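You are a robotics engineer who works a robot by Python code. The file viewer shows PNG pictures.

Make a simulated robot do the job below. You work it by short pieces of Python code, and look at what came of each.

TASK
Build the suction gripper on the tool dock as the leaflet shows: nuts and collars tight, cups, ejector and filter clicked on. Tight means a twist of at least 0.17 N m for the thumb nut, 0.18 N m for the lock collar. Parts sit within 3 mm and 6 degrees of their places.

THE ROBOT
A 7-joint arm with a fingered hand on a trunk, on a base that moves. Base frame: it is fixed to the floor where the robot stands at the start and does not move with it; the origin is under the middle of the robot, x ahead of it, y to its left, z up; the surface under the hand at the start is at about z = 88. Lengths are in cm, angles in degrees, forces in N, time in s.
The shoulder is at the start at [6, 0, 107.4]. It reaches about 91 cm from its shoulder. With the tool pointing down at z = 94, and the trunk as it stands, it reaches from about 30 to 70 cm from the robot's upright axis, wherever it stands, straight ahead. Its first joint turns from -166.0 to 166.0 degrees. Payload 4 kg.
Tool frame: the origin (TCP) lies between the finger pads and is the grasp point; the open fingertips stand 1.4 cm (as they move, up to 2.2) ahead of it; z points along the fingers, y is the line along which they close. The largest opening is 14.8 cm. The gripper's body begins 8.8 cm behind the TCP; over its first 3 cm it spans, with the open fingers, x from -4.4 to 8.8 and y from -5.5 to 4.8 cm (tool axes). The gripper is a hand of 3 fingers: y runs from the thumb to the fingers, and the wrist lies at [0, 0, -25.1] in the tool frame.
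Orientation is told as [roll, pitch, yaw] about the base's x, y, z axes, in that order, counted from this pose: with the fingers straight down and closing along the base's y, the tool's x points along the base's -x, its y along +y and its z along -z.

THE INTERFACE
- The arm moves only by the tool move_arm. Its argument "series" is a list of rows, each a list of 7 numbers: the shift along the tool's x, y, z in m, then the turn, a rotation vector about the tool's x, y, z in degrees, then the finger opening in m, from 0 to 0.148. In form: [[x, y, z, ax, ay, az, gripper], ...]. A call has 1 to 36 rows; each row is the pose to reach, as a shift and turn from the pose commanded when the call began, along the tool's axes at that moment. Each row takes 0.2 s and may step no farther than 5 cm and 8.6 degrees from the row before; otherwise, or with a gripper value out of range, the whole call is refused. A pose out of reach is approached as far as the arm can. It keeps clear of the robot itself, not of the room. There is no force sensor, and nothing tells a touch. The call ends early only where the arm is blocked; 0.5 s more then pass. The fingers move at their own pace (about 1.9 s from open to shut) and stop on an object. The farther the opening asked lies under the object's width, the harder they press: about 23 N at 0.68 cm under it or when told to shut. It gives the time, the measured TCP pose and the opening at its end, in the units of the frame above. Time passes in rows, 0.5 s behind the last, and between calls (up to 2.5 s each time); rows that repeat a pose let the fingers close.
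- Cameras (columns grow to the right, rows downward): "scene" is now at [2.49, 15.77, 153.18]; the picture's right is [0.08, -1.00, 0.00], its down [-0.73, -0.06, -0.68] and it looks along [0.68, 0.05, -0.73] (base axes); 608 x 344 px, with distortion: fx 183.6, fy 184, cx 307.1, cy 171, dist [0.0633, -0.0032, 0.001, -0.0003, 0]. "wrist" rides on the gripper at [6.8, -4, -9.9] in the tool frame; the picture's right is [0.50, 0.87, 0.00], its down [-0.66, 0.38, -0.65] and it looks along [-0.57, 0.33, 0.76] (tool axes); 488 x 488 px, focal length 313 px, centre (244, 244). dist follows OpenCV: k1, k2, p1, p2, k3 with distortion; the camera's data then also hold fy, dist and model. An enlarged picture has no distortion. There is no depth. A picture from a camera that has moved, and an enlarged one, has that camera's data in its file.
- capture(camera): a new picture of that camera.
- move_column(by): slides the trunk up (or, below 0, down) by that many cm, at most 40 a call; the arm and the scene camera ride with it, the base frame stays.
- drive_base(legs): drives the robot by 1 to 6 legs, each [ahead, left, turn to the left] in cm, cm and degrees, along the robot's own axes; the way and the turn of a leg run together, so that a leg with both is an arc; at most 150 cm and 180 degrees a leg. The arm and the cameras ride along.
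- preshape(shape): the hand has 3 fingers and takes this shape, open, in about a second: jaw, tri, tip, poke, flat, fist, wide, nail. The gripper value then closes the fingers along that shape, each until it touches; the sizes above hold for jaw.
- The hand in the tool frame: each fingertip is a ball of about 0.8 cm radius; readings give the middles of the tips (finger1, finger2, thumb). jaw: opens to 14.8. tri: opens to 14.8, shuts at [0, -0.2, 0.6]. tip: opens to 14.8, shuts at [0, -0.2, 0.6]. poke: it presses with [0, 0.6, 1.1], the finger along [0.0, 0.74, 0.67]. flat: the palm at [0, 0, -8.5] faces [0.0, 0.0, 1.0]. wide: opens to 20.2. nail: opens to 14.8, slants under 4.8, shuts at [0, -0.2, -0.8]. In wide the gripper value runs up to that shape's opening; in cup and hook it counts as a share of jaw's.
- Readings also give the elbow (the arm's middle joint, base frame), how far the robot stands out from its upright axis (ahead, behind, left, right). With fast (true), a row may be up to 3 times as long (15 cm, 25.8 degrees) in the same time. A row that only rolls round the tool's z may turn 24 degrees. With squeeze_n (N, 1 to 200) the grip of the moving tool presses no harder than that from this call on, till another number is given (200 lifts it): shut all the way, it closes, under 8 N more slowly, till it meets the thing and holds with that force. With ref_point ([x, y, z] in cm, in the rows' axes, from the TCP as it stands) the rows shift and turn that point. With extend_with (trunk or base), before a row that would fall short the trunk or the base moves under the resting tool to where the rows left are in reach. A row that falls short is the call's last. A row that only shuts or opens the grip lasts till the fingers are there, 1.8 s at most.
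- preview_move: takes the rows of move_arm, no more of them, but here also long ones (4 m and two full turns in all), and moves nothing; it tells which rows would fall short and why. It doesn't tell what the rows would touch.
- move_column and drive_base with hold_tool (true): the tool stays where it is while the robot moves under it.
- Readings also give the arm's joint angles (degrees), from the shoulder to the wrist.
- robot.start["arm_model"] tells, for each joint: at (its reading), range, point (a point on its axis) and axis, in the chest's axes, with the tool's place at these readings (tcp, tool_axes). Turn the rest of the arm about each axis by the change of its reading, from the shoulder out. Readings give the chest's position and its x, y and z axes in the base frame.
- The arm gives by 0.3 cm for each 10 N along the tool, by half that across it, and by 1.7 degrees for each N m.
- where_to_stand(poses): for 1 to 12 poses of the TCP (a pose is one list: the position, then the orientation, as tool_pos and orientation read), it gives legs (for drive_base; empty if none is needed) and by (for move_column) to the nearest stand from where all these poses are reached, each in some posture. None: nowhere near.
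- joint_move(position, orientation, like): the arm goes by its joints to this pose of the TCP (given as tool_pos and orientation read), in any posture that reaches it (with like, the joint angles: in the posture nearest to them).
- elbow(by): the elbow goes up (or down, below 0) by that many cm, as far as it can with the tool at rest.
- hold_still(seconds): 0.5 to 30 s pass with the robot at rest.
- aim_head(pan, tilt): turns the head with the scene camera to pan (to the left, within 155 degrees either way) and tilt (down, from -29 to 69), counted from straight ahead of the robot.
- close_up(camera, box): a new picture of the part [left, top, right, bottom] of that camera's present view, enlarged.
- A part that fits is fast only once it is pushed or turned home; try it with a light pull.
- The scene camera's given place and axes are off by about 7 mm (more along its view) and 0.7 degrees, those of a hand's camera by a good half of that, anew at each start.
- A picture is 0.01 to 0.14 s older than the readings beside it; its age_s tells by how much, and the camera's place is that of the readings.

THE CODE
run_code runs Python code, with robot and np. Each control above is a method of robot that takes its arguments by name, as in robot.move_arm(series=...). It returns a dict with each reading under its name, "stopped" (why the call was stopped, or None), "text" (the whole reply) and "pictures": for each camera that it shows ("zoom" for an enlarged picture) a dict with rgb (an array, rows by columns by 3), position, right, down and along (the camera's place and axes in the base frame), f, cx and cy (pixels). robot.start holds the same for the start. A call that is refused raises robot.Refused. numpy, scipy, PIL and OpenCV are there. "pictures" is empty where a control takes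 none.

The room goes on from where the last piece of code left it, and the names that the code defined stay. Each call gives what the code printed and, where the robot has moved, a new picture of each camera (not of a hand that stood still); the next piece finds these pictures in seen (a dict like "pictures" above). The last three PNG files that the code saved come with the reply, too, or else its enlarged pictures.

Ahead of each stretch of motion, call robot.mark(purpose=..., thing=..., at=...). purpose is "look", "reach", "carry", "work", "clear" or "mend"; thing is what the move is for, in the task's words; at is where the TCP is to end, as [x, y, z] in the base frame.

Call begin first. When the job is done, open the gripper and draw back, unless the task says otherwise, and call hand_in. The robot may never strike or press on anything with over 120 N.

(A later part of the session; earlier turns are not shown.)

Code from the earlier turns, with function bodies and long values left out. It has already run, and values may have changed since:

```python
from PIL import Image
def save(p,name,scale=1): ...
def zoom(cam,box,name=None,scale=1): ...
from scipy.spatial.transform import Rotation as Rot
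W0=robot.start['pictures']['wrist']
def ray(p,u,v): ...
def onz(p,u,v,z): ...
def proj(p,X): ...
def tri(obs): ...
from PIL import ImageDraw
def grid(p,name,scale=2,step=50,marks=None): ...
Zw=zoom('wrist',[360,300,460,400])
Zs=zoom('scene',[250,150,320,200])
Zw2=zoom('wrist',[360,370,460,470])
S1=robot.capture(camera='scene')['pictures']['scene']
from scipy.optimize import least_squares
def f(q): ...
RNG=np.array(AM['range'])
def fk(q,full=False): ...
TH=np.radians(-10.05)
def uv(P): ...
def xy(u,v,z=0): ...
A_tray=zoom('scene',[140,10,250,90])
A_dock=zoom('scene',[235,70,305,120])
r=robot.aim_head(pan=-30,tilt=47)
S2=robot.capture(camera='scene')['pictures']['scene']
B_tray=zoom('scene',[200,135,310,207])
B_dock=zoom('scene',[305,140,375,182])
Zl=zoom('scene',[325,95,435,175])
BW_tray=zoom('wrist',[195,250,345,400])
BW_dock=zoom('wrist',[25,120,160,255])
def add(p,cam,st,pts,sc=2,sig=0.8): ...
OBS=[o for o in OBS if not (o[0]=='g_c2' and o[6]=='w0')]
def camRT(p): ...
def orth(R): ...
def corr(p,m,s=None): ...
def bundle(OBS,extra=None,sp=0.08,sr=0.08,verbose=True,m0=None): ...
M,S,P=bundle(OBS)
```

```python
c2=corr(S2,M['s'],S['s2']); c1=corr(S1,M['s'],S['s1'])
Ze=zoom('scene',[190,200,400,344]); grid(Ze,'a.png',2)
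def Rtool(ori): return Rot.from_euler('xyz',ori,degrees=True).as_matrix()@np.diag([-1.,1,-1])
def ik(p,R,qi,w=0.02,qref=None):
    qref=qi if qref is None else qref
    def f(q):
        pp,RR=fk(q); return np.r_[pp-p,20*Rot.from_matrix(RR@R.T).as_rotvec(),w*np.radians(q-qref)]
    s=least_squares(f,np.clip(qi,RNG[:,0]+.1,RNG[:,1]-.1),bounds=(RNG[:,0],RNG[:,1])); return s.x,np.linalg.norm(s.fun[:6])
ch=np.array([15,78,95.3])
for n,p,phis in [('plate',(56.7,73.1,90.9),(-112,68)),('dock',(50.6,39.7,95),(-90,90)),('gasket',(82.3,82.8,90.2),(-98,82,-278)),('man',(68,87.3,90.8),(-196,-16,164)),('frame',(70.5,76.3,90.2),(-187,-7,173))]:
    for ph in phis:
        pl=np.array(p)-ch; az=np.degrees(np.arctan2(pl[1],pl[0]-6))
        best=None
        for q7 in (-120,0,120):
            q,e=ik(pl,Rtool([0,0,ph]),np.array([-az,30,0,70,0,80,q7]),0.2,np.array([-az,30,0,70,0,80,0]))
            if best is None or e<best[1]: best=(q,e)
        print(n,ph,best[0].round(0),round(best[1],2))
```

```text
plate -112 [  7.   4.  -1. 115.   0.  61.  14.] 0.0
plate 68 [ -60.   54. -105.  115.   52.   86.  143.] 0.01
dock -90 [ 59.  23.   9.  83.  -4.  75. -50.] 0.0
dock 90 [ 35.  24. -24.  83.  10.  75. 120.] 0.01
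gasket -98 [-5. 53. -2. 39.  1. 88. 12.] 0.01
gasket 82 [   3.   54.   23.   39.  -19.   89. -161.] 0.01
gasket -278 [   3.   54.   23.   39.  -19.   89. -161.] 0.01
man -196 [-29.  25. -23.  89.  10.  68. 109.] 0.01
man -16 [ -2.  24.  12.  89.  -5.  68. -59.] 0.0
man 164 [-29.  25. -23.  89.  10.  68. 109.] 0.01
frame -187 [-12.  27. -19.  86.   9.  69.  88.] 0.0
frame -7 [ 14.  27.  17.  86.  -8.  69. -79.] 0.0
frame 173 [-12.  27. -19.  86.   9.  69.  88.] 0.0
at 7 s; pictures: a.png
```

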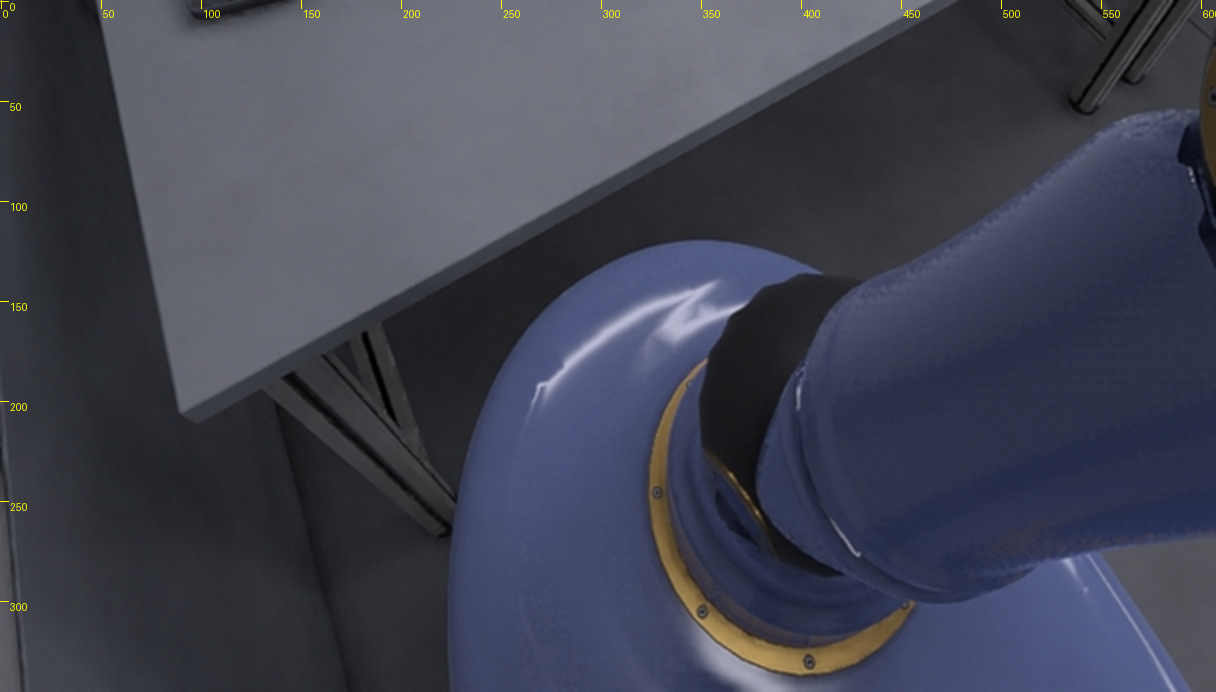

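```python
ce=corr(Ze,M['s'],S['s2'])
for X,Y in [(180,412),(560,198),(925,2)]: print('edge',uv(onz(ce,X/2-.5,Y/2-.5,88.3)).round(1))
o,d=ray(ce,197/2,421/2); E=onz(ce,180/2,412/2,88.3); t=(E[:2]-o[:2])@d[:2]/(d[:2]@d[:2]); print('underside',(o+t*d).round(1))
cb=corr(B_tray,M['s'],S['s2'])
for X,Y in [(200,636),(912,460),(775,45),(212,150),(560,549)]: print('rim',uv(onz(cb,X/2-.5,Y/2-.5,89.4)).round(1))
for X,Y in [(700,410),(735,315),(790,277),(835,575)]:
    o,d=ray(ce,X/2,Y/2); sh=xy(6.27,74.8,107.35); print('shoulder radius',np.linalg.norm(np.cross(sh-o,d)).round(1))
from scipy.interpolate import PchipInterpolator
THD=np.degrees(TH)
def Rphi(phi,tilt=0,taz=0):
    # phi: yaw in the table frame; tilt: fingers lean by this much toward table azimuth taz
    R=Rtool([0,0,phi+THD])
    if tilt:
        a=np.radians(taz+THD); R=Rot.from_rotvec(np.radians(tilt)*np.array([np.sin(a),-np.cos(a),0])).as_matrix()@R
    return R
class St: pass
st=St(); st.log=[]
def meas(r): return np.array(r['tool_pos'],float),Rtool(r['orientation'])
def sync(r,phi=None):
    st.p,st.R=meas(r); st.r=r
def show(r):
    p,R=meas(r); e=Rot.from_matrix(R@st.R.T).as_rotvec(degrees=True)
    print('t',r['time'],'tcp',uv(p).round(2),'cmd',uv(st.p).round(2),'err',uv(p-st.p).round(2),e.round(2),'open',r['opening'],'tips',r['fingertips'],'\n  q',r['joint angles'],'elbow',uv(r['elbow']).round(0),'chest',uv(r['chest position']).round(2),'stopped',r['stopped'])
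def rows_for(poses):
    return [list(st.R.T@(p-st.p)/100)+list(Rot.from_matrix(st.R.T@R).as_rotvec(degrees=True))+[g/100] for p,R,g in poses]
def run(poses,quiet=False,**kw):
    out=None
    for i in range(0,len(poses),36):
        ch=poses[i:i+36]
        r=robot.move_arm(series=[[float(x) for x in w] for w in rows_for(ch)],**kw)
        st.p,st.R,st.g=np.array(ch[-1][0],float),ch[-1][1],ch[-1][2]; st.r=r
        st.log.append((st.p.copy(),st.R.copy(),{k:v for k,v in r.items() if k!='pictures'}))
        if r['stopped'] or 'short' in r['text']:
            print('!!!',r['text']); show(r); return r
    if not quiet: show(r)
    return r
def path(wps,vmax=3.8,wmax=7.8,minrows=2):
    # wps: list of (u,v,z,phi,open[,tilt_u,tilt_v]) in the table frame; starts at st.w
    W=np.array([list(st.w)]+[list(w)+[0]*(7-len(w)) for w in wps],float)
    D=np.diff(W,axis=0)
    L=np.maximum(np.maximum(np.linalg.norm(D[:,:3],axis=1)/vmax,np.linalg.norm(D[:,[3,5,6]],axis=1)/wmax),0.7)
    T=np.r_[0,np.cumsum(L)]; sp=PchipInterpolator(T,W)
    tt=np.linspace(0,T[-1],2001); X=sp(tt); dX=np.diff(X,axis=0)
    ds=np.maximum(np.maximum(np.linalg.norm(dX[:,:3],axis=1)/vmax,np.linalg.norm(dX[:,[3,5,6]],axis=1)/wmax),0.25*np.diff(tt)); s=np.r_[0,np.cumsum(ds)]
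    n=max(minrows,int(np.ceil(s[-1]+1.0)))
    w=np.ones(n); w[0]=.6; w[-1]=.4 if n>2 else .6
    k=np.cumsum(w)/w.sum()*s[-1]
    return [sp(np.interp(x,s,tt)) for x in k]
def w2pose(w): return (xy(*w[:3]),Rphi(w[3],np.hypot(w[5],w[6]),np.degrees(np.arctan2(w[6],w[5]))),float(np.clip(w[4],0,14.8)))
def runw(ws,**kw):
    ws=[np.array(list(w)+[0]*(7-len(w)),float) for w in ws]
    r=run([w2pose(w) for w in ws],**kw); st.w=ws[-1].copy(); return r
def go(*wps,vmax=3.8,wmax=7.8,minrows=2,**kw): return runw(path(wps,vmax,wmax,minrows),**kw)
def prev(*wps):
    ws=path(wps); r=robot.preview_move(series=[[float(x) for x in w] for w in rows_for([w2pose(w) for w in ws[-36:]])]); print(len(ws),r['text'])
def mark(purpose,thing,w): robot.mark(purpose=purpose,thing=thing,at=[float(x) for x in xy(*w[:3]).round(1)])
def resync(r,phi_near):
    p,R=meas(r); ph=r['orientation'][2]-THD; ph+=360*np.round((phi_near-ph)/360)
    st.p=p; st.R=Rphi(ph); st.w=np.r_[uv(p),ph,st.w[4] if hasattr(st,'w') else 14.8,0,0]; st.r=r
```

```text
edge [ 28.7 104.4  88.3]
edge [29.1 78.4 88.3]
edge [28.8 44.7 88.3]
underside [46.4 97.7 85.6]
rim [57.7 97.6 89.4]
rim [51.2 66.9 89.4]
rim [83.6 59.9 89.4]
rim [90.4 90.5 89.4]
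rim [54.5 82.7 89.4]
shoulder radius 5.6
shoulder radius 5.6
shoulder radius 5.7
shoulder radius 5.4
at 7 s; pictures: none, as the robot has not moved
```

```python
mark('reach','adapter plate',(41.2,56.3,104))
r=robot.move_column(by=-12.5); print(r['text'])
r=robot.drive_base(legs=[[14.2,3.0,0]]); print(r['text']); print(uv(r['chest position']))
resync(r,0)
```

```text
time: 9.5
tool_pos: [35.75, 47.86, 103.84]
orientation: [0.0, 0.0, -10.3]
opening: 14.79
shape: jaw
fingertips: [[7.07, 4.05, 0.63], [-7.1, 4.06, 0.57], [-0.02, -8.21, 0.6]]
joint angles: [-8.1, -16.4, -42.3, 106.6, -11.0, 85.8, -122.2]
elbow: [12.13, 70.51, 127.97]
trunk travel left (down, up): [-38.4, 20.6]
robot x, y, heading: [13.33, 73.68, -10.4]
stands out: [34.9, 30.1, 30.6, 30.4]
chest position: [13.4, 73.56, 94.77]
chest axes: [[0.9838, -0.179, 0.0], [0.179, 0.9838, 0.0], [0.0, 0.0, 1.0]]
head pan, tilt: [-30.0, 46.9]
time: 11.1
tool_pos: [50.35, 48.43, 104.03]
orientation: [0.0, 0.0, -10.2]
opening: 14.79
shape: jaw
fingertips: [[7.07, 4.05, 0.63], [-7.1, 4.06, 0.57], [-0.02, -8.21, 0.6]]
joint angles: [-8.1, -16.4, -42.3, 106.6, -11.0, 85.7, -122.2]
elbow: [26.83, 70.75, 128.05]
trunk travel left (down, up): [-38.3, 20.7]
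robot x, y, heading: [28.07, 74.01, -10.3]
stands out: [34.9, 32.5, 30.7, 30.4]
chest position: [28.0, 74.22, 94.79]
chest axes: [[0.9842, -0.1773, 0.0003], [0.1773, 0.9842, -0.0002], [-0.0002, 0.0002, 1.0]]
head pan, tilt: [-30.0, 46.9]
[14.61841555 77.96736706 94.79      ]
at 11 s; pictures: scene, wrist
```

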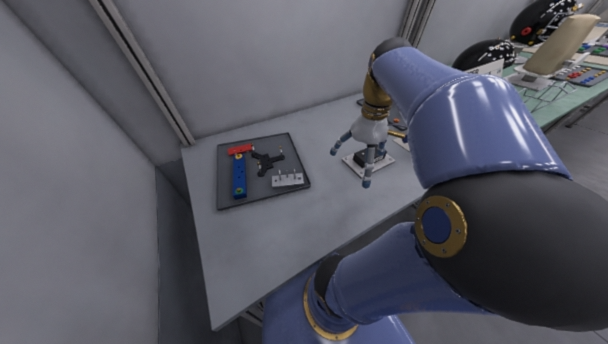

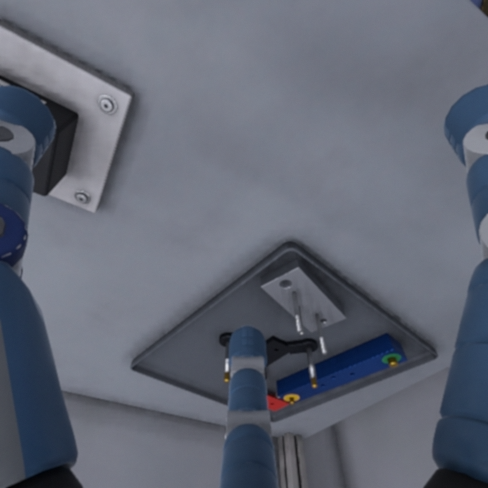

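```python
C_tray=zoom('scene',[210,135,315,205]); grid(C_tray,'a.png',2)
CW_tray=zoom('wrist',[250,235,360,345]); grid(CW_tray,'b.png',2)
CW_dock=zoom('wrist',[20,80,160,220]); grid(CW_dock,'c.png',2)
```

```text
at 11 s; pictures: a.png, b.png, c.png
```

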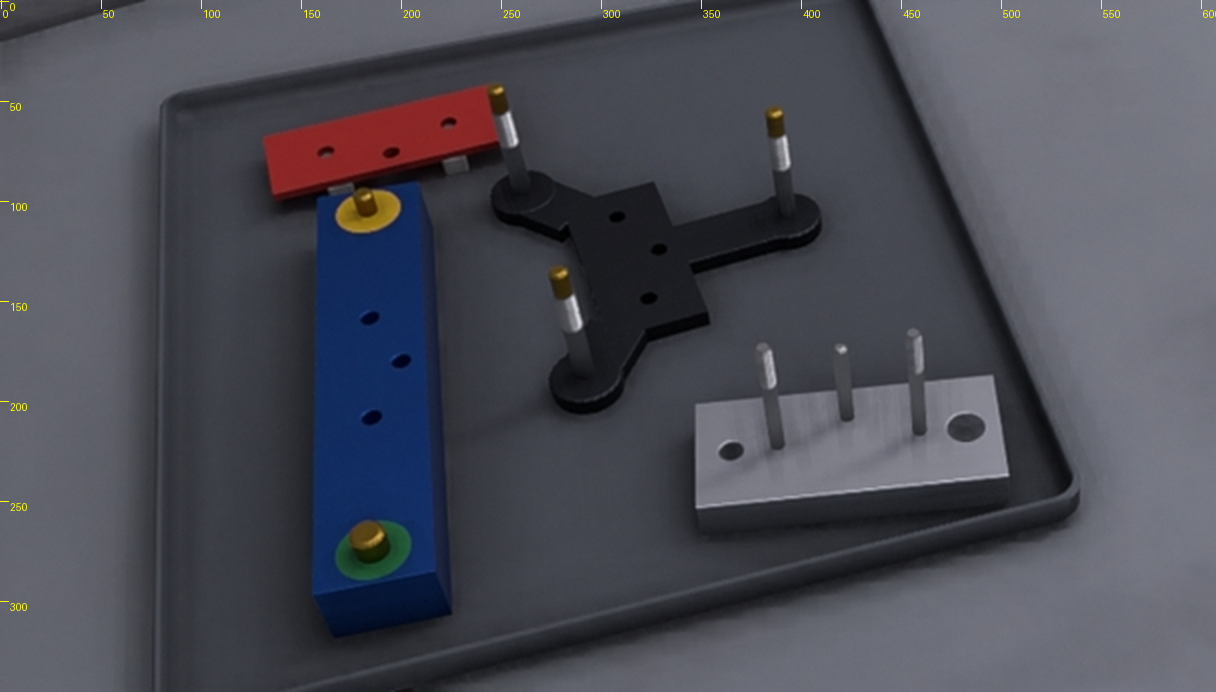

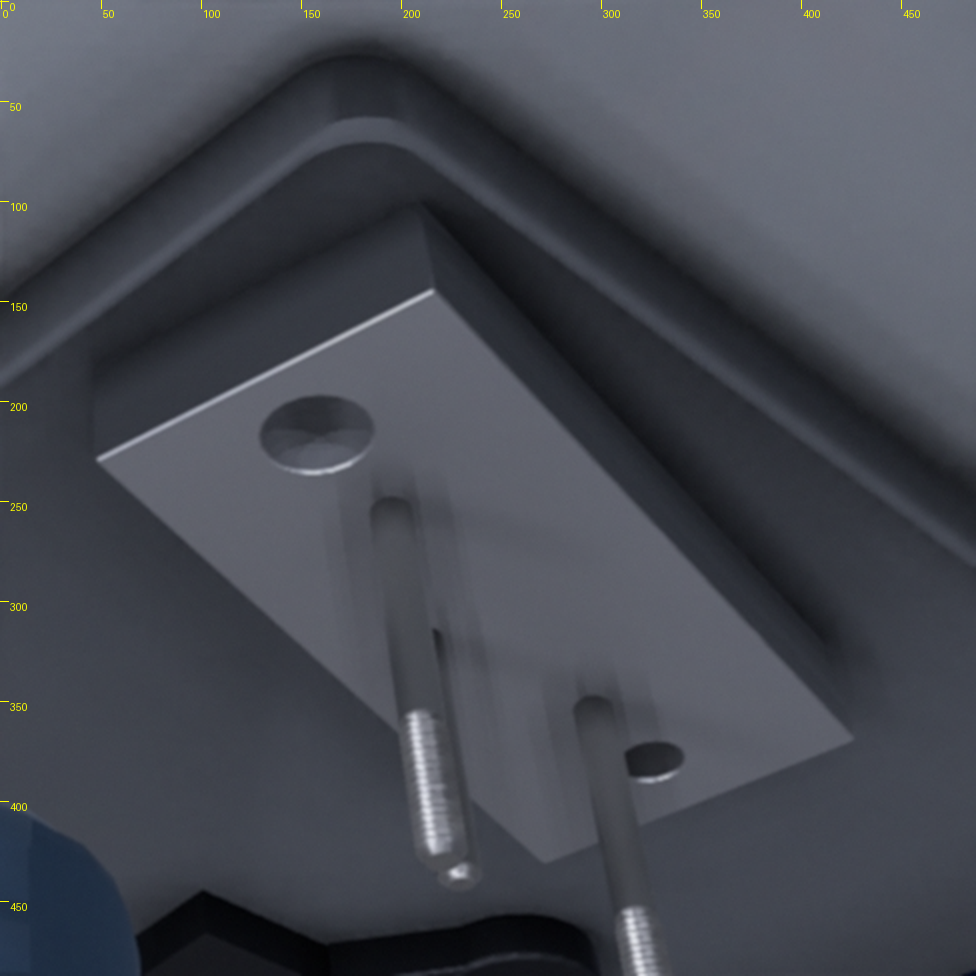

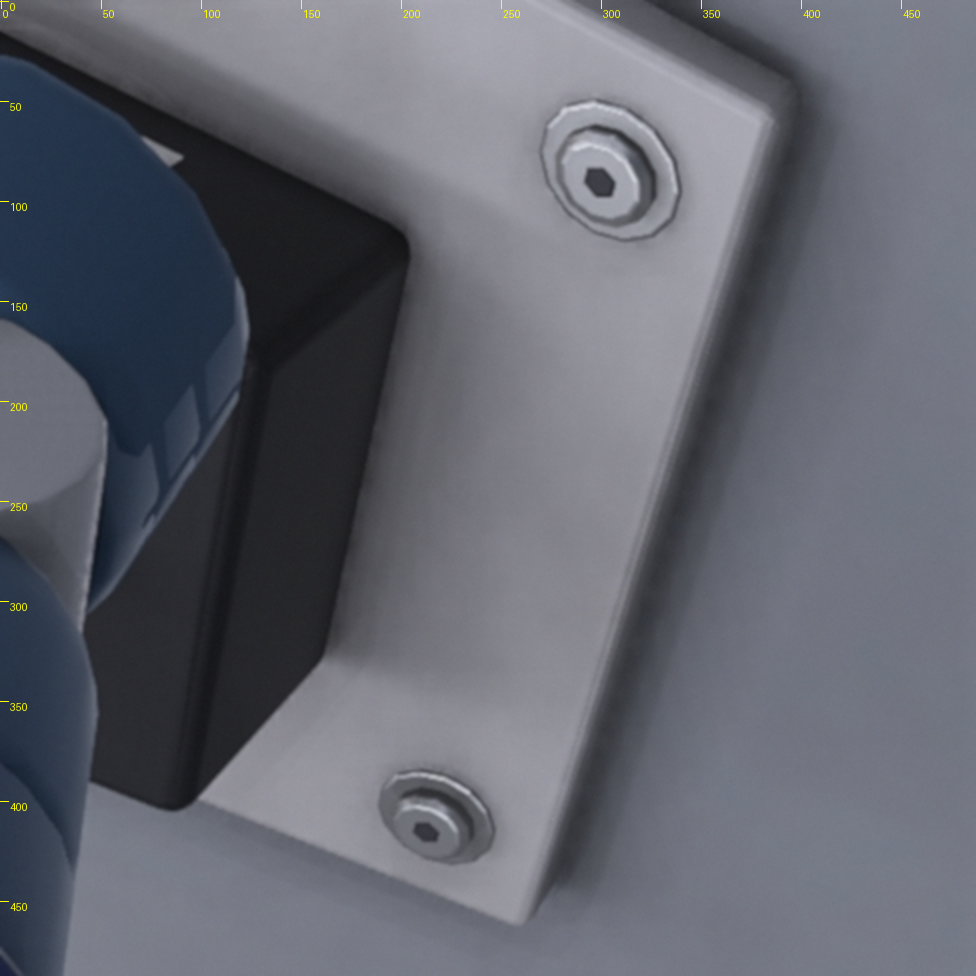

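```python
add(C_tray,'s','s3',dict(p_BL=(695,405),p_BR=(993,375),p_FR=(1008,475),p_FL=(697,506),p_sh=(731,450),p_bh=(966,427),p_tL=(763,346),p_tP=(841,347),p_tR=(913,332),
   m_hY=(370,318),m_hP=(401,361),m_hG=(371,417),m_nG=(366,534),m_nY=(364,193),g_h1=(326,152),g_hP=(391,153),g_h2=(448,123),g_c1=(263,137),g_c4=(274,195),f_tA=(497,89),f_tB=(775,112),f_tC=(558,271),f_h1=(617,217),f_hP=(659,249),f_h2=(648,298),m_cGR=(436,572),m_cGL=(313,593),m_cYR=(419,183),m_cYL=(317,198)))
add(CW_tray,'w','w3',dict(p_FR=(433,289),p_BR=(96,459),p_FL=(854,738),p_BL=(546,863),p_bh=(317,434),p_sh=(652,761),p_tP=(459,877)))
add(CW_dock,'w','w3',dict(d_sFL=(600,182),d_sBL=(426,832)))
M,S,P=bundle(OBS)
for n in sorted(P):
    if n[0] in 'pd': print(n,uv(P[n]).round(2))
st.w[4]=14.8
tgt=(56.9,74.0,99.0,-112.4,8.0)
prev(tgt)
mark('reach','adapter plate',tgt)
r=go(tgt)
```

```text
rms 0.36 []
{'s': [-0.16, 0.15, -0.58, -0.02, 0.15, -0.16], 'w': [-0.08, 0.05, 0.6, 0.1, -0.34, 0.02]}
d_bp [50.61 35.4  94.3 ]
d_lBL [47.51 43.7  90.43]
d_lBR [47.58 35.68 90.37]
d_lTL [47.58 43.7  92.14]
d_lTR [47.59 35.66 92.17]
d_sBL [55.21 47.26 89.71]
d_sBR [54.64 31.93 90.24]
d_sFL [46.02 47.27 89.72]
d_sFR [46.01 32.11 89.71]
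d_sp [50.62 43.97 94.24]
p_BL [61.03 77.42 90.1 ]
p_BR [56.78 67.08 90.11]
p_FL [56.49 79.26 90.09]
p_FR [52.24 68.98 90.09]
p_bh [55.01 69.21 90.14]
p_sh [58.29 77.16 90.12]
p_tL [57.65 75.55 95.38]
p_tP [57.64 72.71 93.82]
p_tR [55.68 70.76 95.34]
16 every row is in reach
fingertips at the last pose, as now bent (base frame): [[76.3, 66.6, 98.3], [68.7, 54.7, 98.3], [62.1, 67.3, 98.3]]
t 14.8 tcp [56.95 74.12 98.94] cmd [56.9 74.  99. ] err [ 0.05  0.12 -0.06] [-0.03  0.14 -0.05] open 6.97 tips [[3.52, 1.96, 0.57], [-3.5, 1.92, 0.49], [0.0, -4.41, 0.53]] 
  q [-7.5, 1.3, -13.4, 102.8, 0.3, 76.1, 16.3] elbow [ 25.  78. 128.] chest [14.63 77.96 94.79] stopped None
at 15 s; pictures: scene, wrist
```

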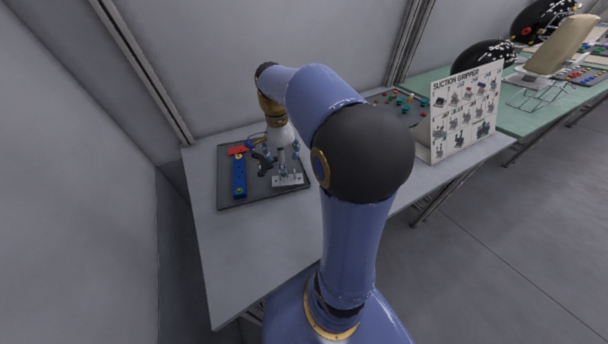

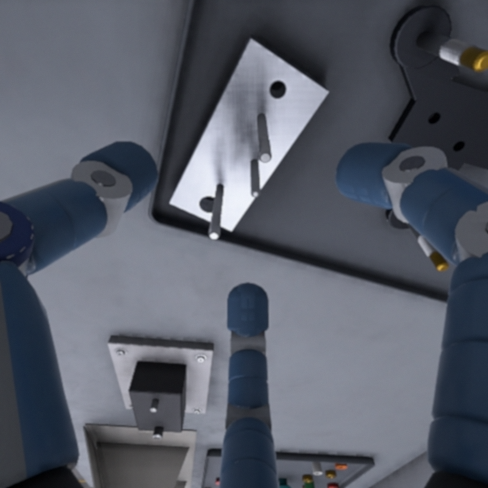

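```python
D_t2=zoom('scene',[355,75,455,140]); grid(D_t2,'a.png',2)
DW_p=zoom('wrist',[135,25,355,245]); grid(DW_p,'b.png',2)
DW_d=zoom('wrist',[95,325,225,455]); grid(DW_d,'c.png',2)
r=robot.capture(camera='wrist'); print(r['text']); DW=r['pictures']['wrist']
```

```text
taken
at 15 s; pictures: a.png, b.png, c.png
```

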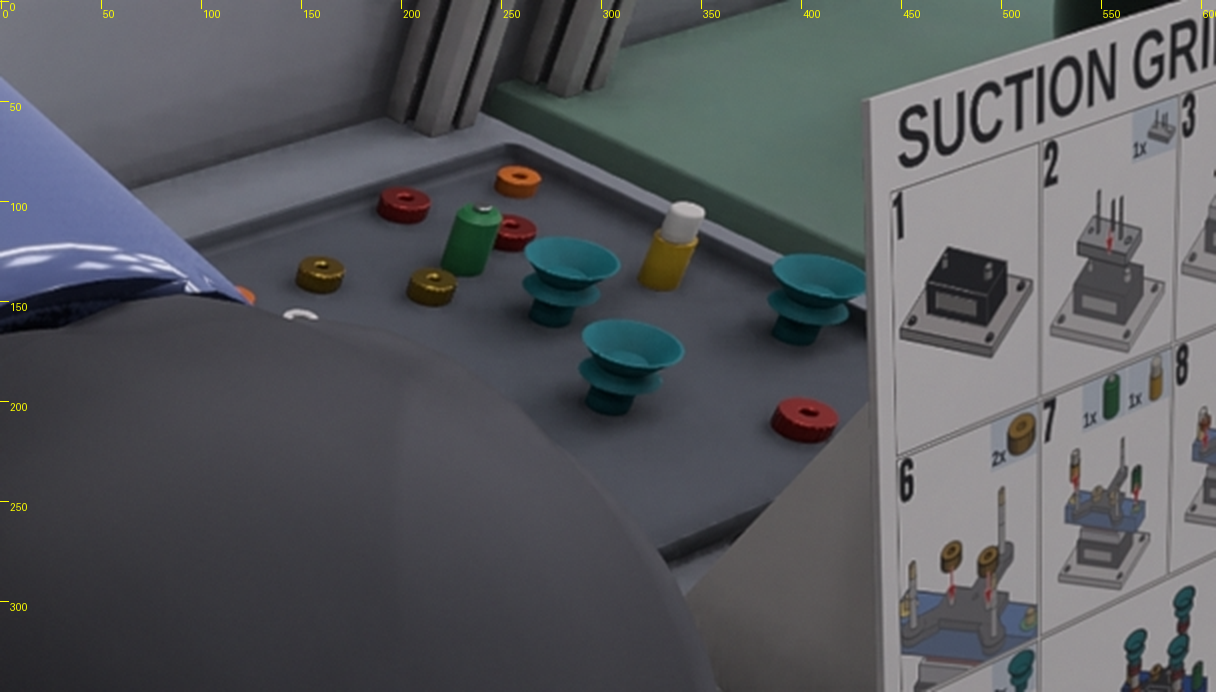

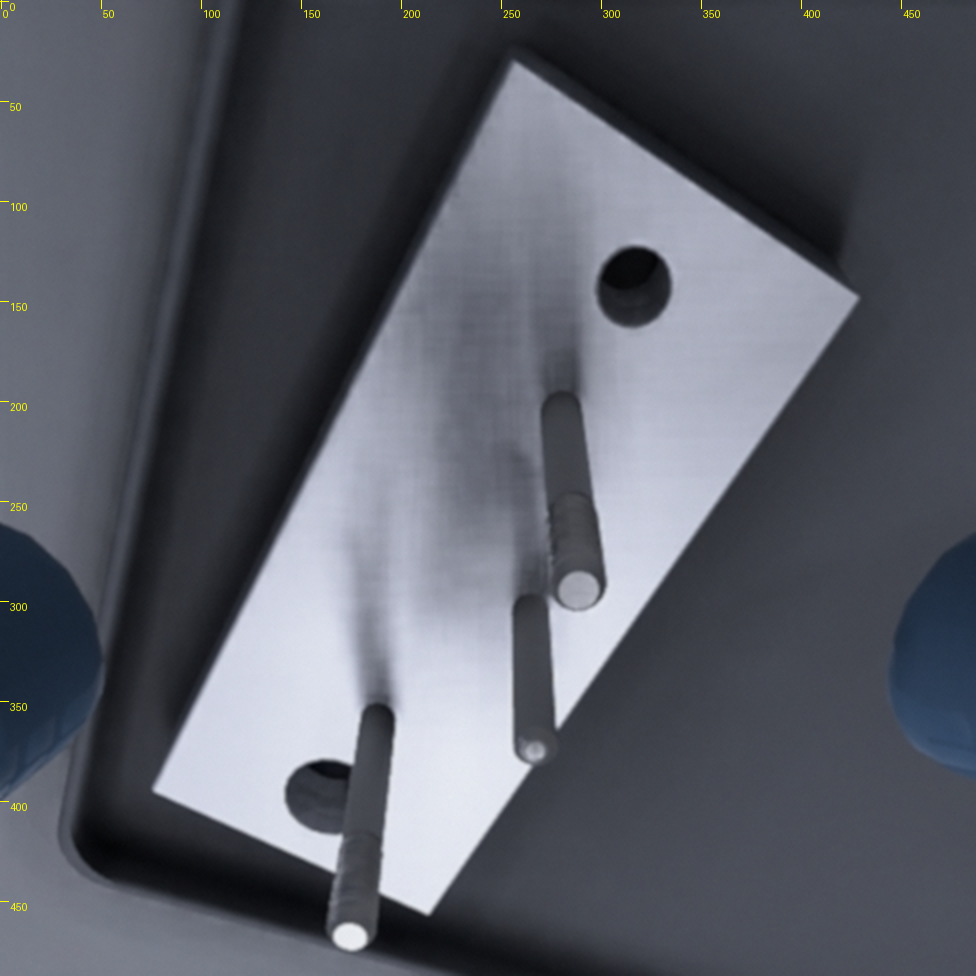

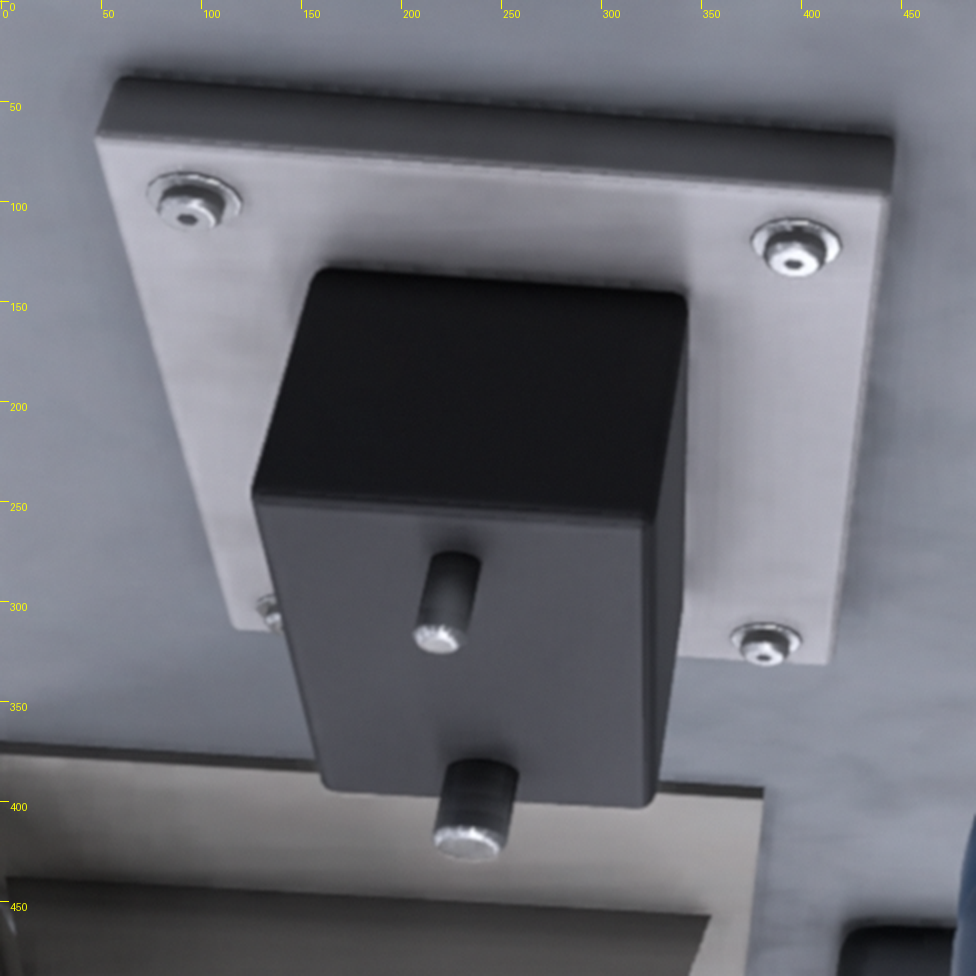

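```python
add(DW_p,'w','w4',dict(p_FL=(513,59),p_BL=(860,297),p_BR=(429,915),p_FR=(152,791),p_sh=(634,286),p_tL=(578,590),p_tP=(536,750),p_tR=(350,936)))
add(DW_d,'w','w4',dict(d_sFL=(187,219),d_sBL=(794,264),d_sBR=(764,657),d_sp=(436,642),d_bp=(467,847)))
M,S,P=bundle(OBS)
for s in S: print(s,S[s].round(2))
for n in sorted(P):
    if n[0] in 'pd': print(n,uv(P[n]).round(2))
c=corr(DW_p,M['w'],S['w4'])
for X,Y in [(238,2),(165,380),(103,660),(76,830)]: print('rim inner',[uv(onz(c,X/2-.5,Y/2-.5,z)).round(2).tolist() for z in (89.2,)])
c3=corr(CW_tray,M['w'],S['w3'])
for X,Y in [(420,152),(700,365),(975,567)]: print('rim inner w3',[uv(onz(c3,X/2-.5,Y/2-.5,z)).round(2).tolist() for z in (89.0,89.2,89.4)])
Wm=st.r['pictures']['wrist']
print('diff',np.abs(Wm['rgb'].astype(int)-DW['rgb']).mean())
cw=corr(DW,M['w'],S['w4'])
tips=np.array(st.r['fingertips']); tw=st.p+tips@st.R.T
grid(DW,'a.png',2,marks=proj(cw,tw))
im=Image.open('a.png'); d=ImageDraw.Draw(im)
for t in tw:
    v=t-cw['position']; v/=np.linalg.norm(v); a=np.cross(v,[0,0,1]); a/=np.linalg.norm(a); b=np.cross(v,a)
    pp=proj(cw,np.array([t+0.8*(a*np.cos(k)+b*np.sin(k)) for k in np.linspace(0,2*np.pi,40)])); d.line([tuple((x+.5)*2) for x in pp],fill=(255,255,0))
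im.save('a.png')
grid(Wm,'b.png',2)
DW_t2=zoom('wrist',[190,420,390,488]); grid(DW_t2,'c.png',2)
```

```text
rms 0.37 []
{'s': [-0.17, 0.26, -0.69, 0.07, 0.18, -0.18], 'w': [-0.03, 0.02, 0.49, 0.05, -0.39, -0.05]}
s0 [-0.01  0.02 -0.02  0.01  0.01  0.02]
w0 [ 0.04 -0.   -0.02 -0.06  0.01  0.02]
s1 [-0.03  0.01  0.01 -0.01  0.04  0.01]
s2 [ 0.01 -0.02  0.01 -0.02 -0.01 -0.  ]
w2 [-0.05  0.02  0.02  0.02  0.01  0.01]
s3 [-0.01 -0.02  0.01 -0.01 -0.03 -0.02]
w3 [ 0.04 -0.01 -0.03  0.04 -0.01 -0.1 ]
w4 [ 0.01  0.01  0.02 -0.01  0.02  0.05]
d_bp [50.56 35.38 94.37]
d_lBL [47.46 43.67 90.5 ]
d_lBR [47.52 35.64 90.45]
d_lTL [47.52 43.67 92.21]
d_lTR [47.54 35.63 92.25]
d_sBL [55.17 47.23 89.78]
d_sBR [55.15 32.05 89.76]
d_sFL [45.97 47.24 89.78]
d_sFR [45.96 32.07 89.79]
d_sp [50.54 43.94 94.33]
p_BL [60.98 77.39 90.19]
p_BR [56.74 67.07 90.17]
p_FL [56.43 79.25 90.16]
p_FR [52.18 68.95 90.17]
p_bh [54.95 69.19 90.21]
p_sh [58.23 77.14 90.2 ]
p_tL [57.59 75.56 95.44]
p_tP [57.62 72.72 93.87]
p_tR [55.61 70.75 95.41]
rim inner [[53.25, 79.27, 89.2]]
rim inner [[52.33, 74.93, 89.2]]
rim inner [[51.3, 70.59, 89.2]]
rim inner [[50.68, 67.31, 89.2]]
rim inner w3 [[51.26, 68.28, 89.0], [51.13, 68.15, 89.2], [50.99, 68.02, 89.4]]
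rim inner w3 [[52.47, 73.54, 89.0], [52.33, 73.37, 89.2], [52.18, 73.2, 89.4]]
rim inner w3 [[53.73, 79.38, 89.0], [53.57, 79.17, 89.2], [53.42, 78.95, 89.4]]
Traceback (most recent call last):
  File "code22", line 12, in <module>
    Wm=st.r['pictures']['wrist']
       ~~~~~~~~~~~~~~~~^^^^^^^^^
KeyError: 'wrist'
at 15 s; pictures: none, as the robot has not moved
```

```python
print(st.r['pictures'].keys(), st.r['text'])
def circ(cw,t,rad,n=None):
    v=t-cw['position'] if n is None else np.array(n,float); v=v/np.linalg.norm(v); a=np.cross(v,[0.3,0.9,0.1]); a/=np.linalg.norm(a); b=np.cross(v,a)
    return np.array([t+rad*(a*np.cos(k)+b*np.sin(k)) for k in np.linspace(0,2*np.pi,48)])
def overlay(c,name,curves,scale=2,step=50,col=(255,255,0)):
    grid(c,name,scale,step); im=Image.open(name); d=ImageDraw.Draw(im)
    for cu in curves:
        cu=np.atleast_2d(cu); pp=(proj(c,cu)+.5)*scale
        if len(cu)==1:
            x,y=pp[0]; d.line([(x-5,y),(x+5,y)],fill=(255,0,255)); d.line([(x,y-5),(x,y+5)],fill=(255,0,255))
        else: d.line([tuple(x) for x in pp],fill=col)
    im.save(name)
cw=corr(DW,M['w'],S['w4'])
tips=np.array(st.r['fingertips']); tw=st.p+tips@st.R.T
overlay(cw,'a.png',[circ(cw,t,0.8) for t in tw]+list(tw))
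DW_t2=zoom('wrist',[190,420,390,488]); grid(DW_t2,'c.png',2)
```

```text
dict_keys([]) time: 14.8
tool_pos: [69.01, 63.04, 98.94]
orientation: [-0.1, -0.1, -122.5]
opening: 6.97
shape: jaw
fingertips: [[3.52, 1.96, 0.57], [-3.5, 1.92, 0.49], [0.0, -4.41, 0.53]]
joint angles: [-7.5, 1.3, -13.4, 102.8, 0.3, 76.1, 16.3]
elbow: [38.29, 72.11, 128.19]
joints allow a turn about the tool's z of: [150.0, -180.0]
trunk travel left (down, up): [-38.3, 20.7]
robot x, y, heading: [28.06, 74.01, -10.3]
stands out: [48.9, 32.5, 30.6, 28.5]
chest position: [28.01, 74.21, 94.79]
chest axes: [[0.9841, -0.1775, 0.0001], [0.1775, 0.9841, 0.0], [-0.0001, 0.0001, 1.0]]
head pan, tilt: [-30.0, 46.9]
at 15 s; pictures: a.png, c.png
```

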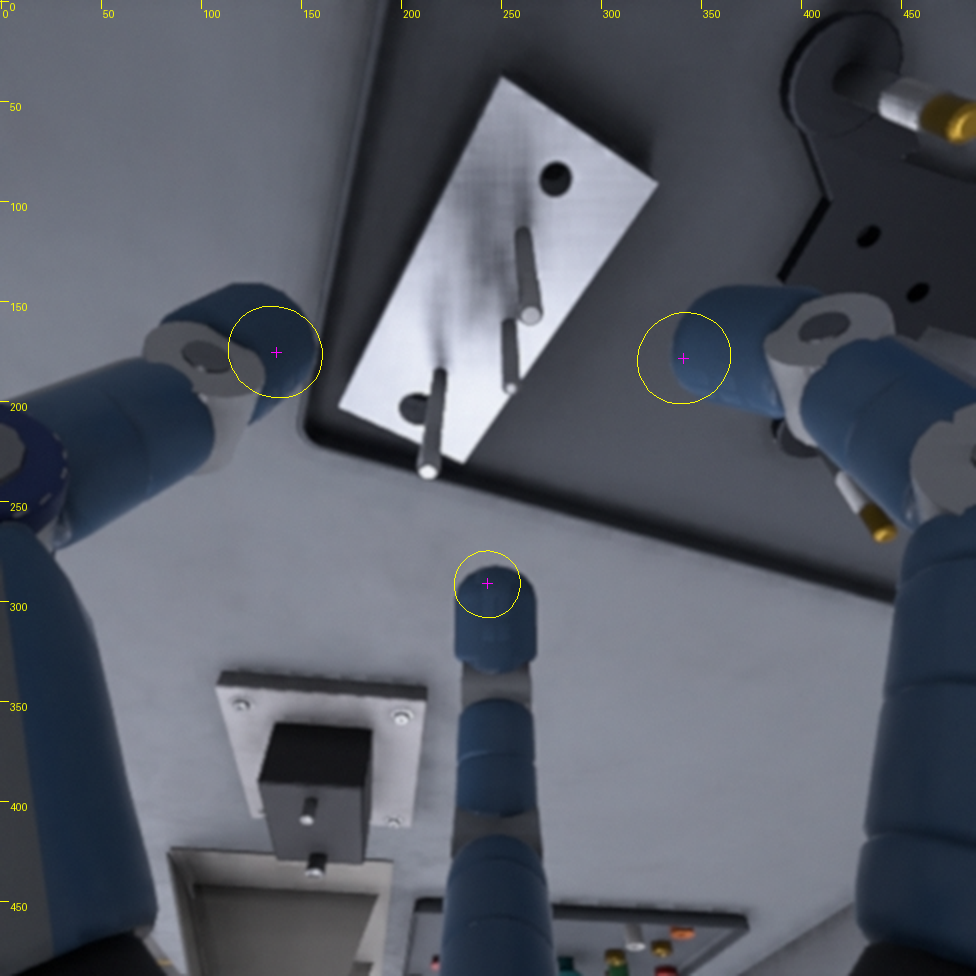

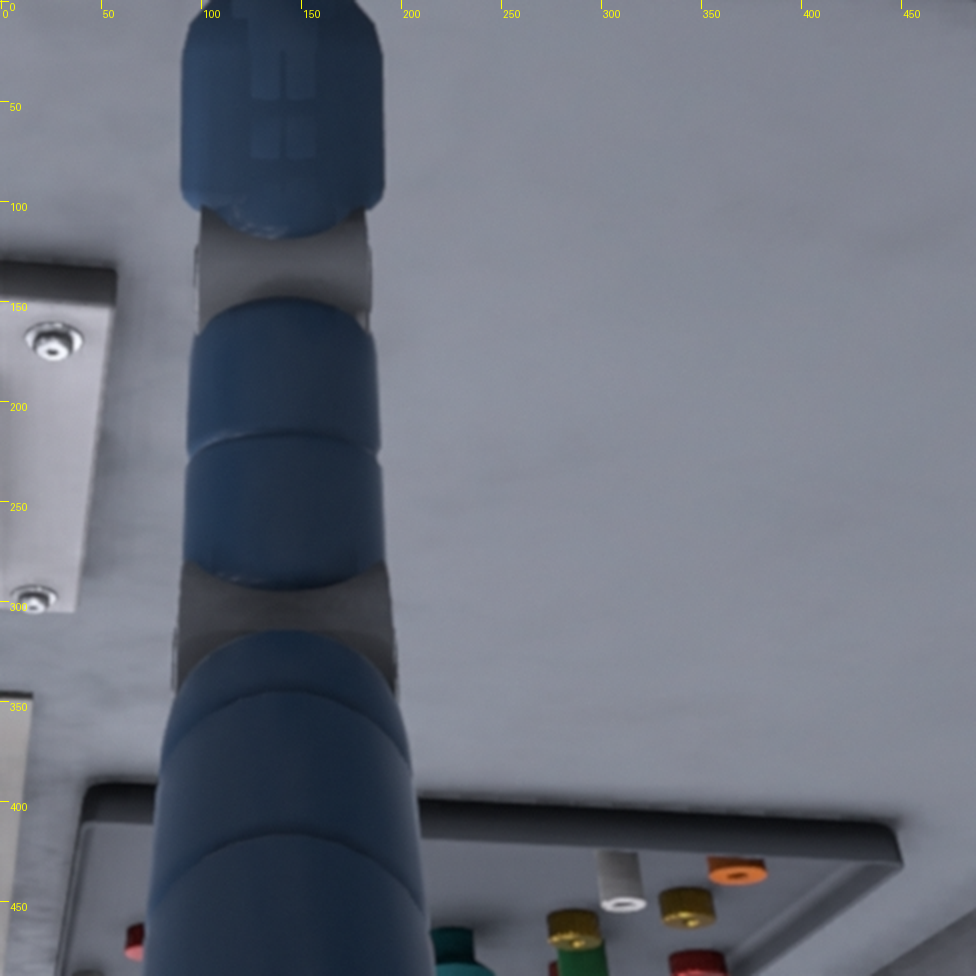

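```python
for nm,p,tp,ori in [('w0',W0,[26.6,-21.48,116.45],[0,0,0]),('w2',BW_tray,[35.85,47.86,116.47],[0,0,-10.3]),('w3',CW_tray,[50.35,48.43,104.03],[0,0,-10.2]),('w4',DW,[69.01,63.04,98.94],[-.1,-.1,-122.5]),('w4cmd',DW,st.p,None)]:
    R=Rtool(ori) if ori is not None else st.R; Rc,tc=camRT(p)
    print(nm,(R.T@(tc-tp)).round(2),(R.T@Rc).T.round(4).tolist())
def fkw(r):
    p,R=fk(r['joint angles']); C=np.array(r['chest axes']).T
    return np.array(r['chest position'])+C@p,C@R
print(uv(fkw(st.r)[0]))
F1=zoom('wrist',[60,125,180,245]); F2=zoom('wrist',[320,125,440,245]); F3=zoom('wrist',[205,265,290,350])
grid(F1,'a.png',2); grid(F2,'b.png',2); grid(F3,'c.png',2)
```

```text
w0 [  6.82  -3.88 -10.02] [[0.4996, 0.8663, -0.0004], [-0.6556, 0.3778, -0.6537], [-0.5662, 0.3268, 0.7568]]
w2 [ 6.86 -4.07 -9.86] [[0.4994, 0.8664, 0.0004], [-0.6556, 0.3782, -0.6535], [-0.5663, 0.326, 0.757]]
w3 [ 6.81 -4.08 -9.91] [[0.5006, 0.8657, 0.0007], [-0.6559, 0.3798, -0.6522], [-0.565, 0.3261, 0.758]]
w4 [ 6.8  -3.91 -9.89] [[0.4998, 0.8661, 0.0005], [-0.6563, 0.3792, -0.6523], [-0.5652, 0.3257, 0.7579]]
w4cmd [ 6.95 -3.88 -9.82] [[0.4991, 0.8665, 0.0029], [-0.6555, 0.3798, -0.6528], [-0.5668, 0.3239, 0.7575]]
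[57.02023762 74.21509325 98.99619635]
at 15 s; pictures: a.png, b.png, c.png
```

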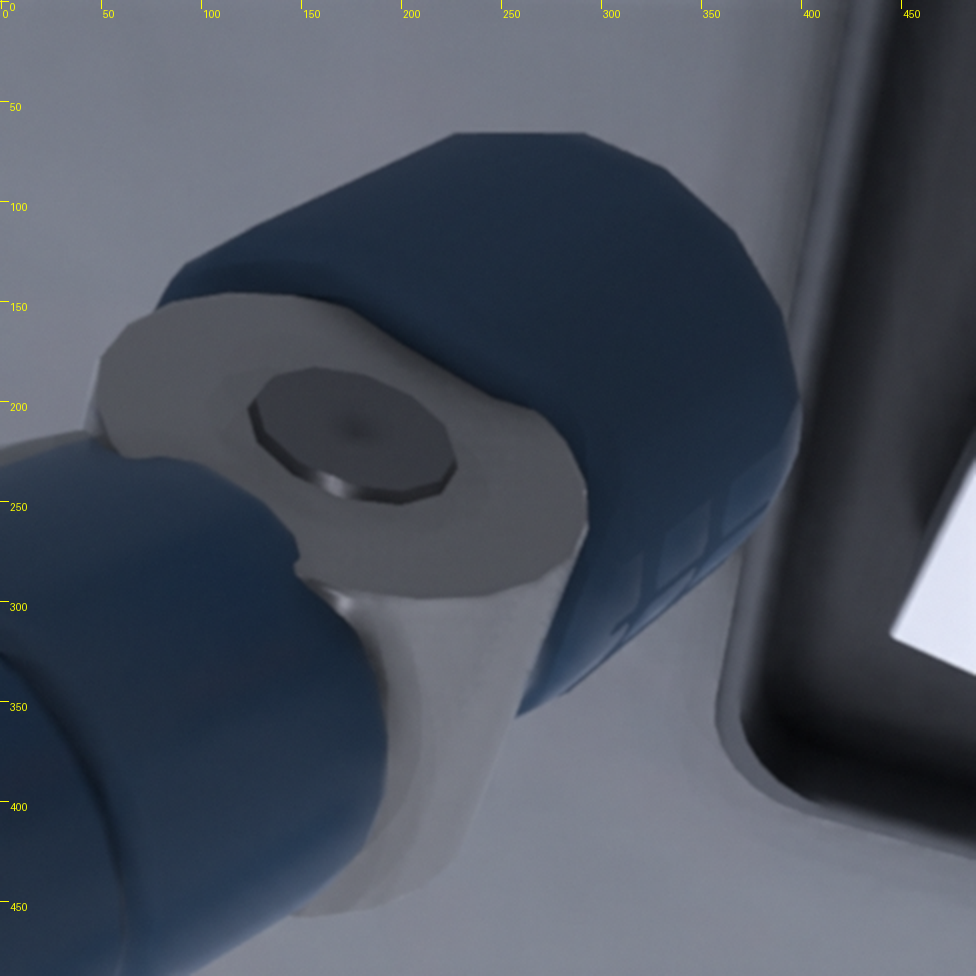

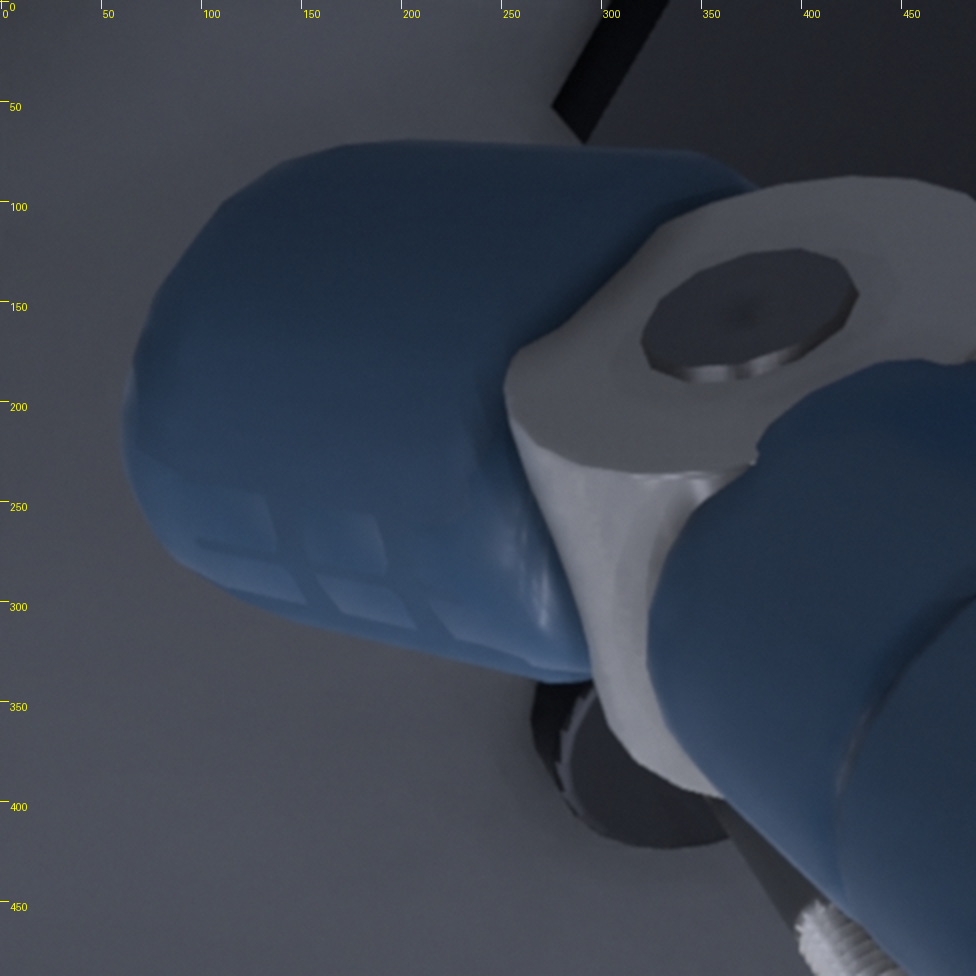

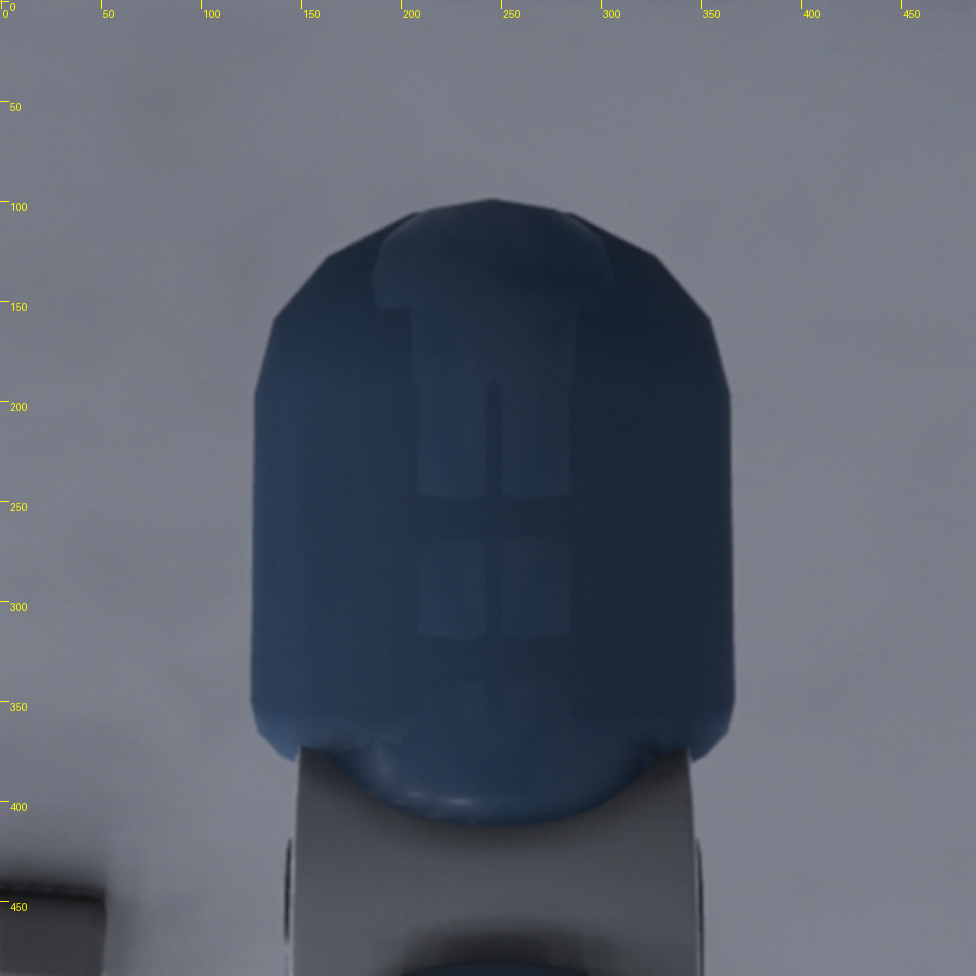

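```python
CAMT=np.array([6.83,-3.95,-9.92]); CAMR=orth(np.array([[0.5,0.866,0],[-0.6557,0.3786,-0.6532],[-0.5657,0.3266,0.7572]]).T)
def tool_from_cam(p):
    Rc,tc=camRT(p); R=orth(Rc)@CAMR.T; return tc-R@CAMT,R
def errs():
    p=robot.capture(camera='wrist')['pictures']['wrist']; out=[]
    for nm,(a,R) in (('tool',meas(st.r)),('cam',tool_from_cam(p)),('fk',fkw(st.r))):
        e=np.r_[uv(a-st.p),uv(Rot.from_matrix(orth(R)@st.R.T).as_rotvec(degrees=True))]; out.append(e); print('  ',nm,e.round(2))
    st.pic=p
    return np.array(out)
def shift(d):
    d=np.array(d,float); st.p=st.p+xy(*d); st.w[:3]+=d
errs(); shift([0.06,0.13,-0.03])
c3=corr(CW_tray,M['w'],S['w3']); o,d=ray(c3,418/2,205/2); E=P['p_FR']; t=(E[:2]-o[:2])@d[:2]/(d[:2]@d[:2]); print('plate bottom',(o+t*d).round(2))
tgt=(58.03,73.22,92.2,-112.42,8.0)
mark('reach','adapter plate',(58.03,73.22,90.3))
r=go((57.9,73.35,95.5,-112.42,8.0),tgt,vmax=2.0); e=errs()
```

```text
tool [ 0.05  0.12 -0.06 -0.05  0.13 -0.05]
   cam [ 0.07  0.08 -0.1   0.01  0.17 -0.06]
   fk [ 0.12  0.22 -0.   -0.    0.16 -0.04]
plate bottom [63.4  58.8  88.74]
t 16.4 tcp [58.08 72.96 92.2 ] cmd [58.03 73.22 92.2 ] err [ 0.05 -0.26 -0.  ] [-0.03  0.14  0.07] open 7.95 tips [[4.21, 2.4, 0.68], [-4.1, 2.36, 0.61], [0.03, -4.79, 0.59]] 
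  q [-6.0, 6.0, -14.2, 109.6, 1.6, 64.7, 13.4] elbow [ 28.  78. 128.] chest [14.63 77.96 94.79] stopped None
   tool [ 0.05 -0.26 -0.   -0.05  0.13  0.07]
   cam [ 0.07 -0.15  0.07  0.03  0.22  0.08]
   fk [ 0.06 -0.18  0.07 -0.01  0.11  0.03]
at 16 s; pictures: scene, wrist
```

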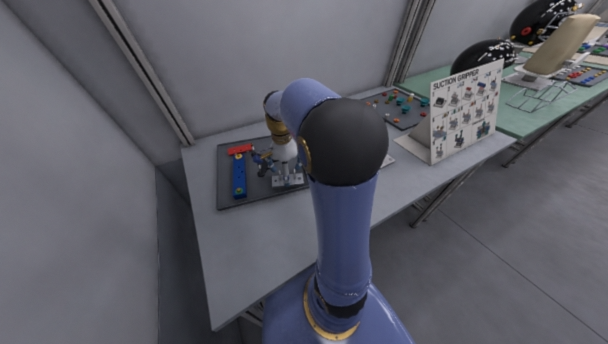

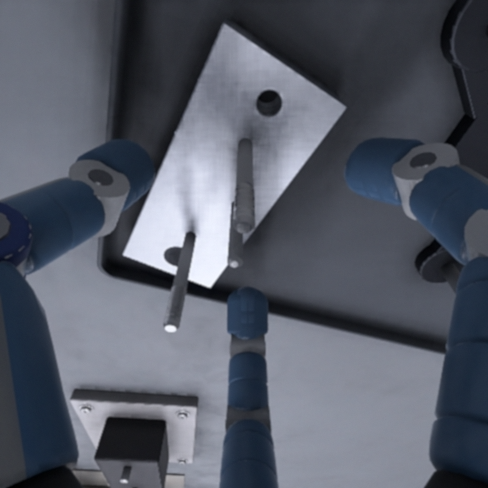

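```python
EW_p=zoom('wrist',[95,10,415,330]); grid(EW_p,'a.png',2)
EW_d=zoom('wrist',[65,370,205,488]); grid(EW_d,'b.png',2)
EW=st.pic; E_tips=np.array(st.r['fingertips'])
```

```text
at 16 s; pictures: a.png, b.png
```

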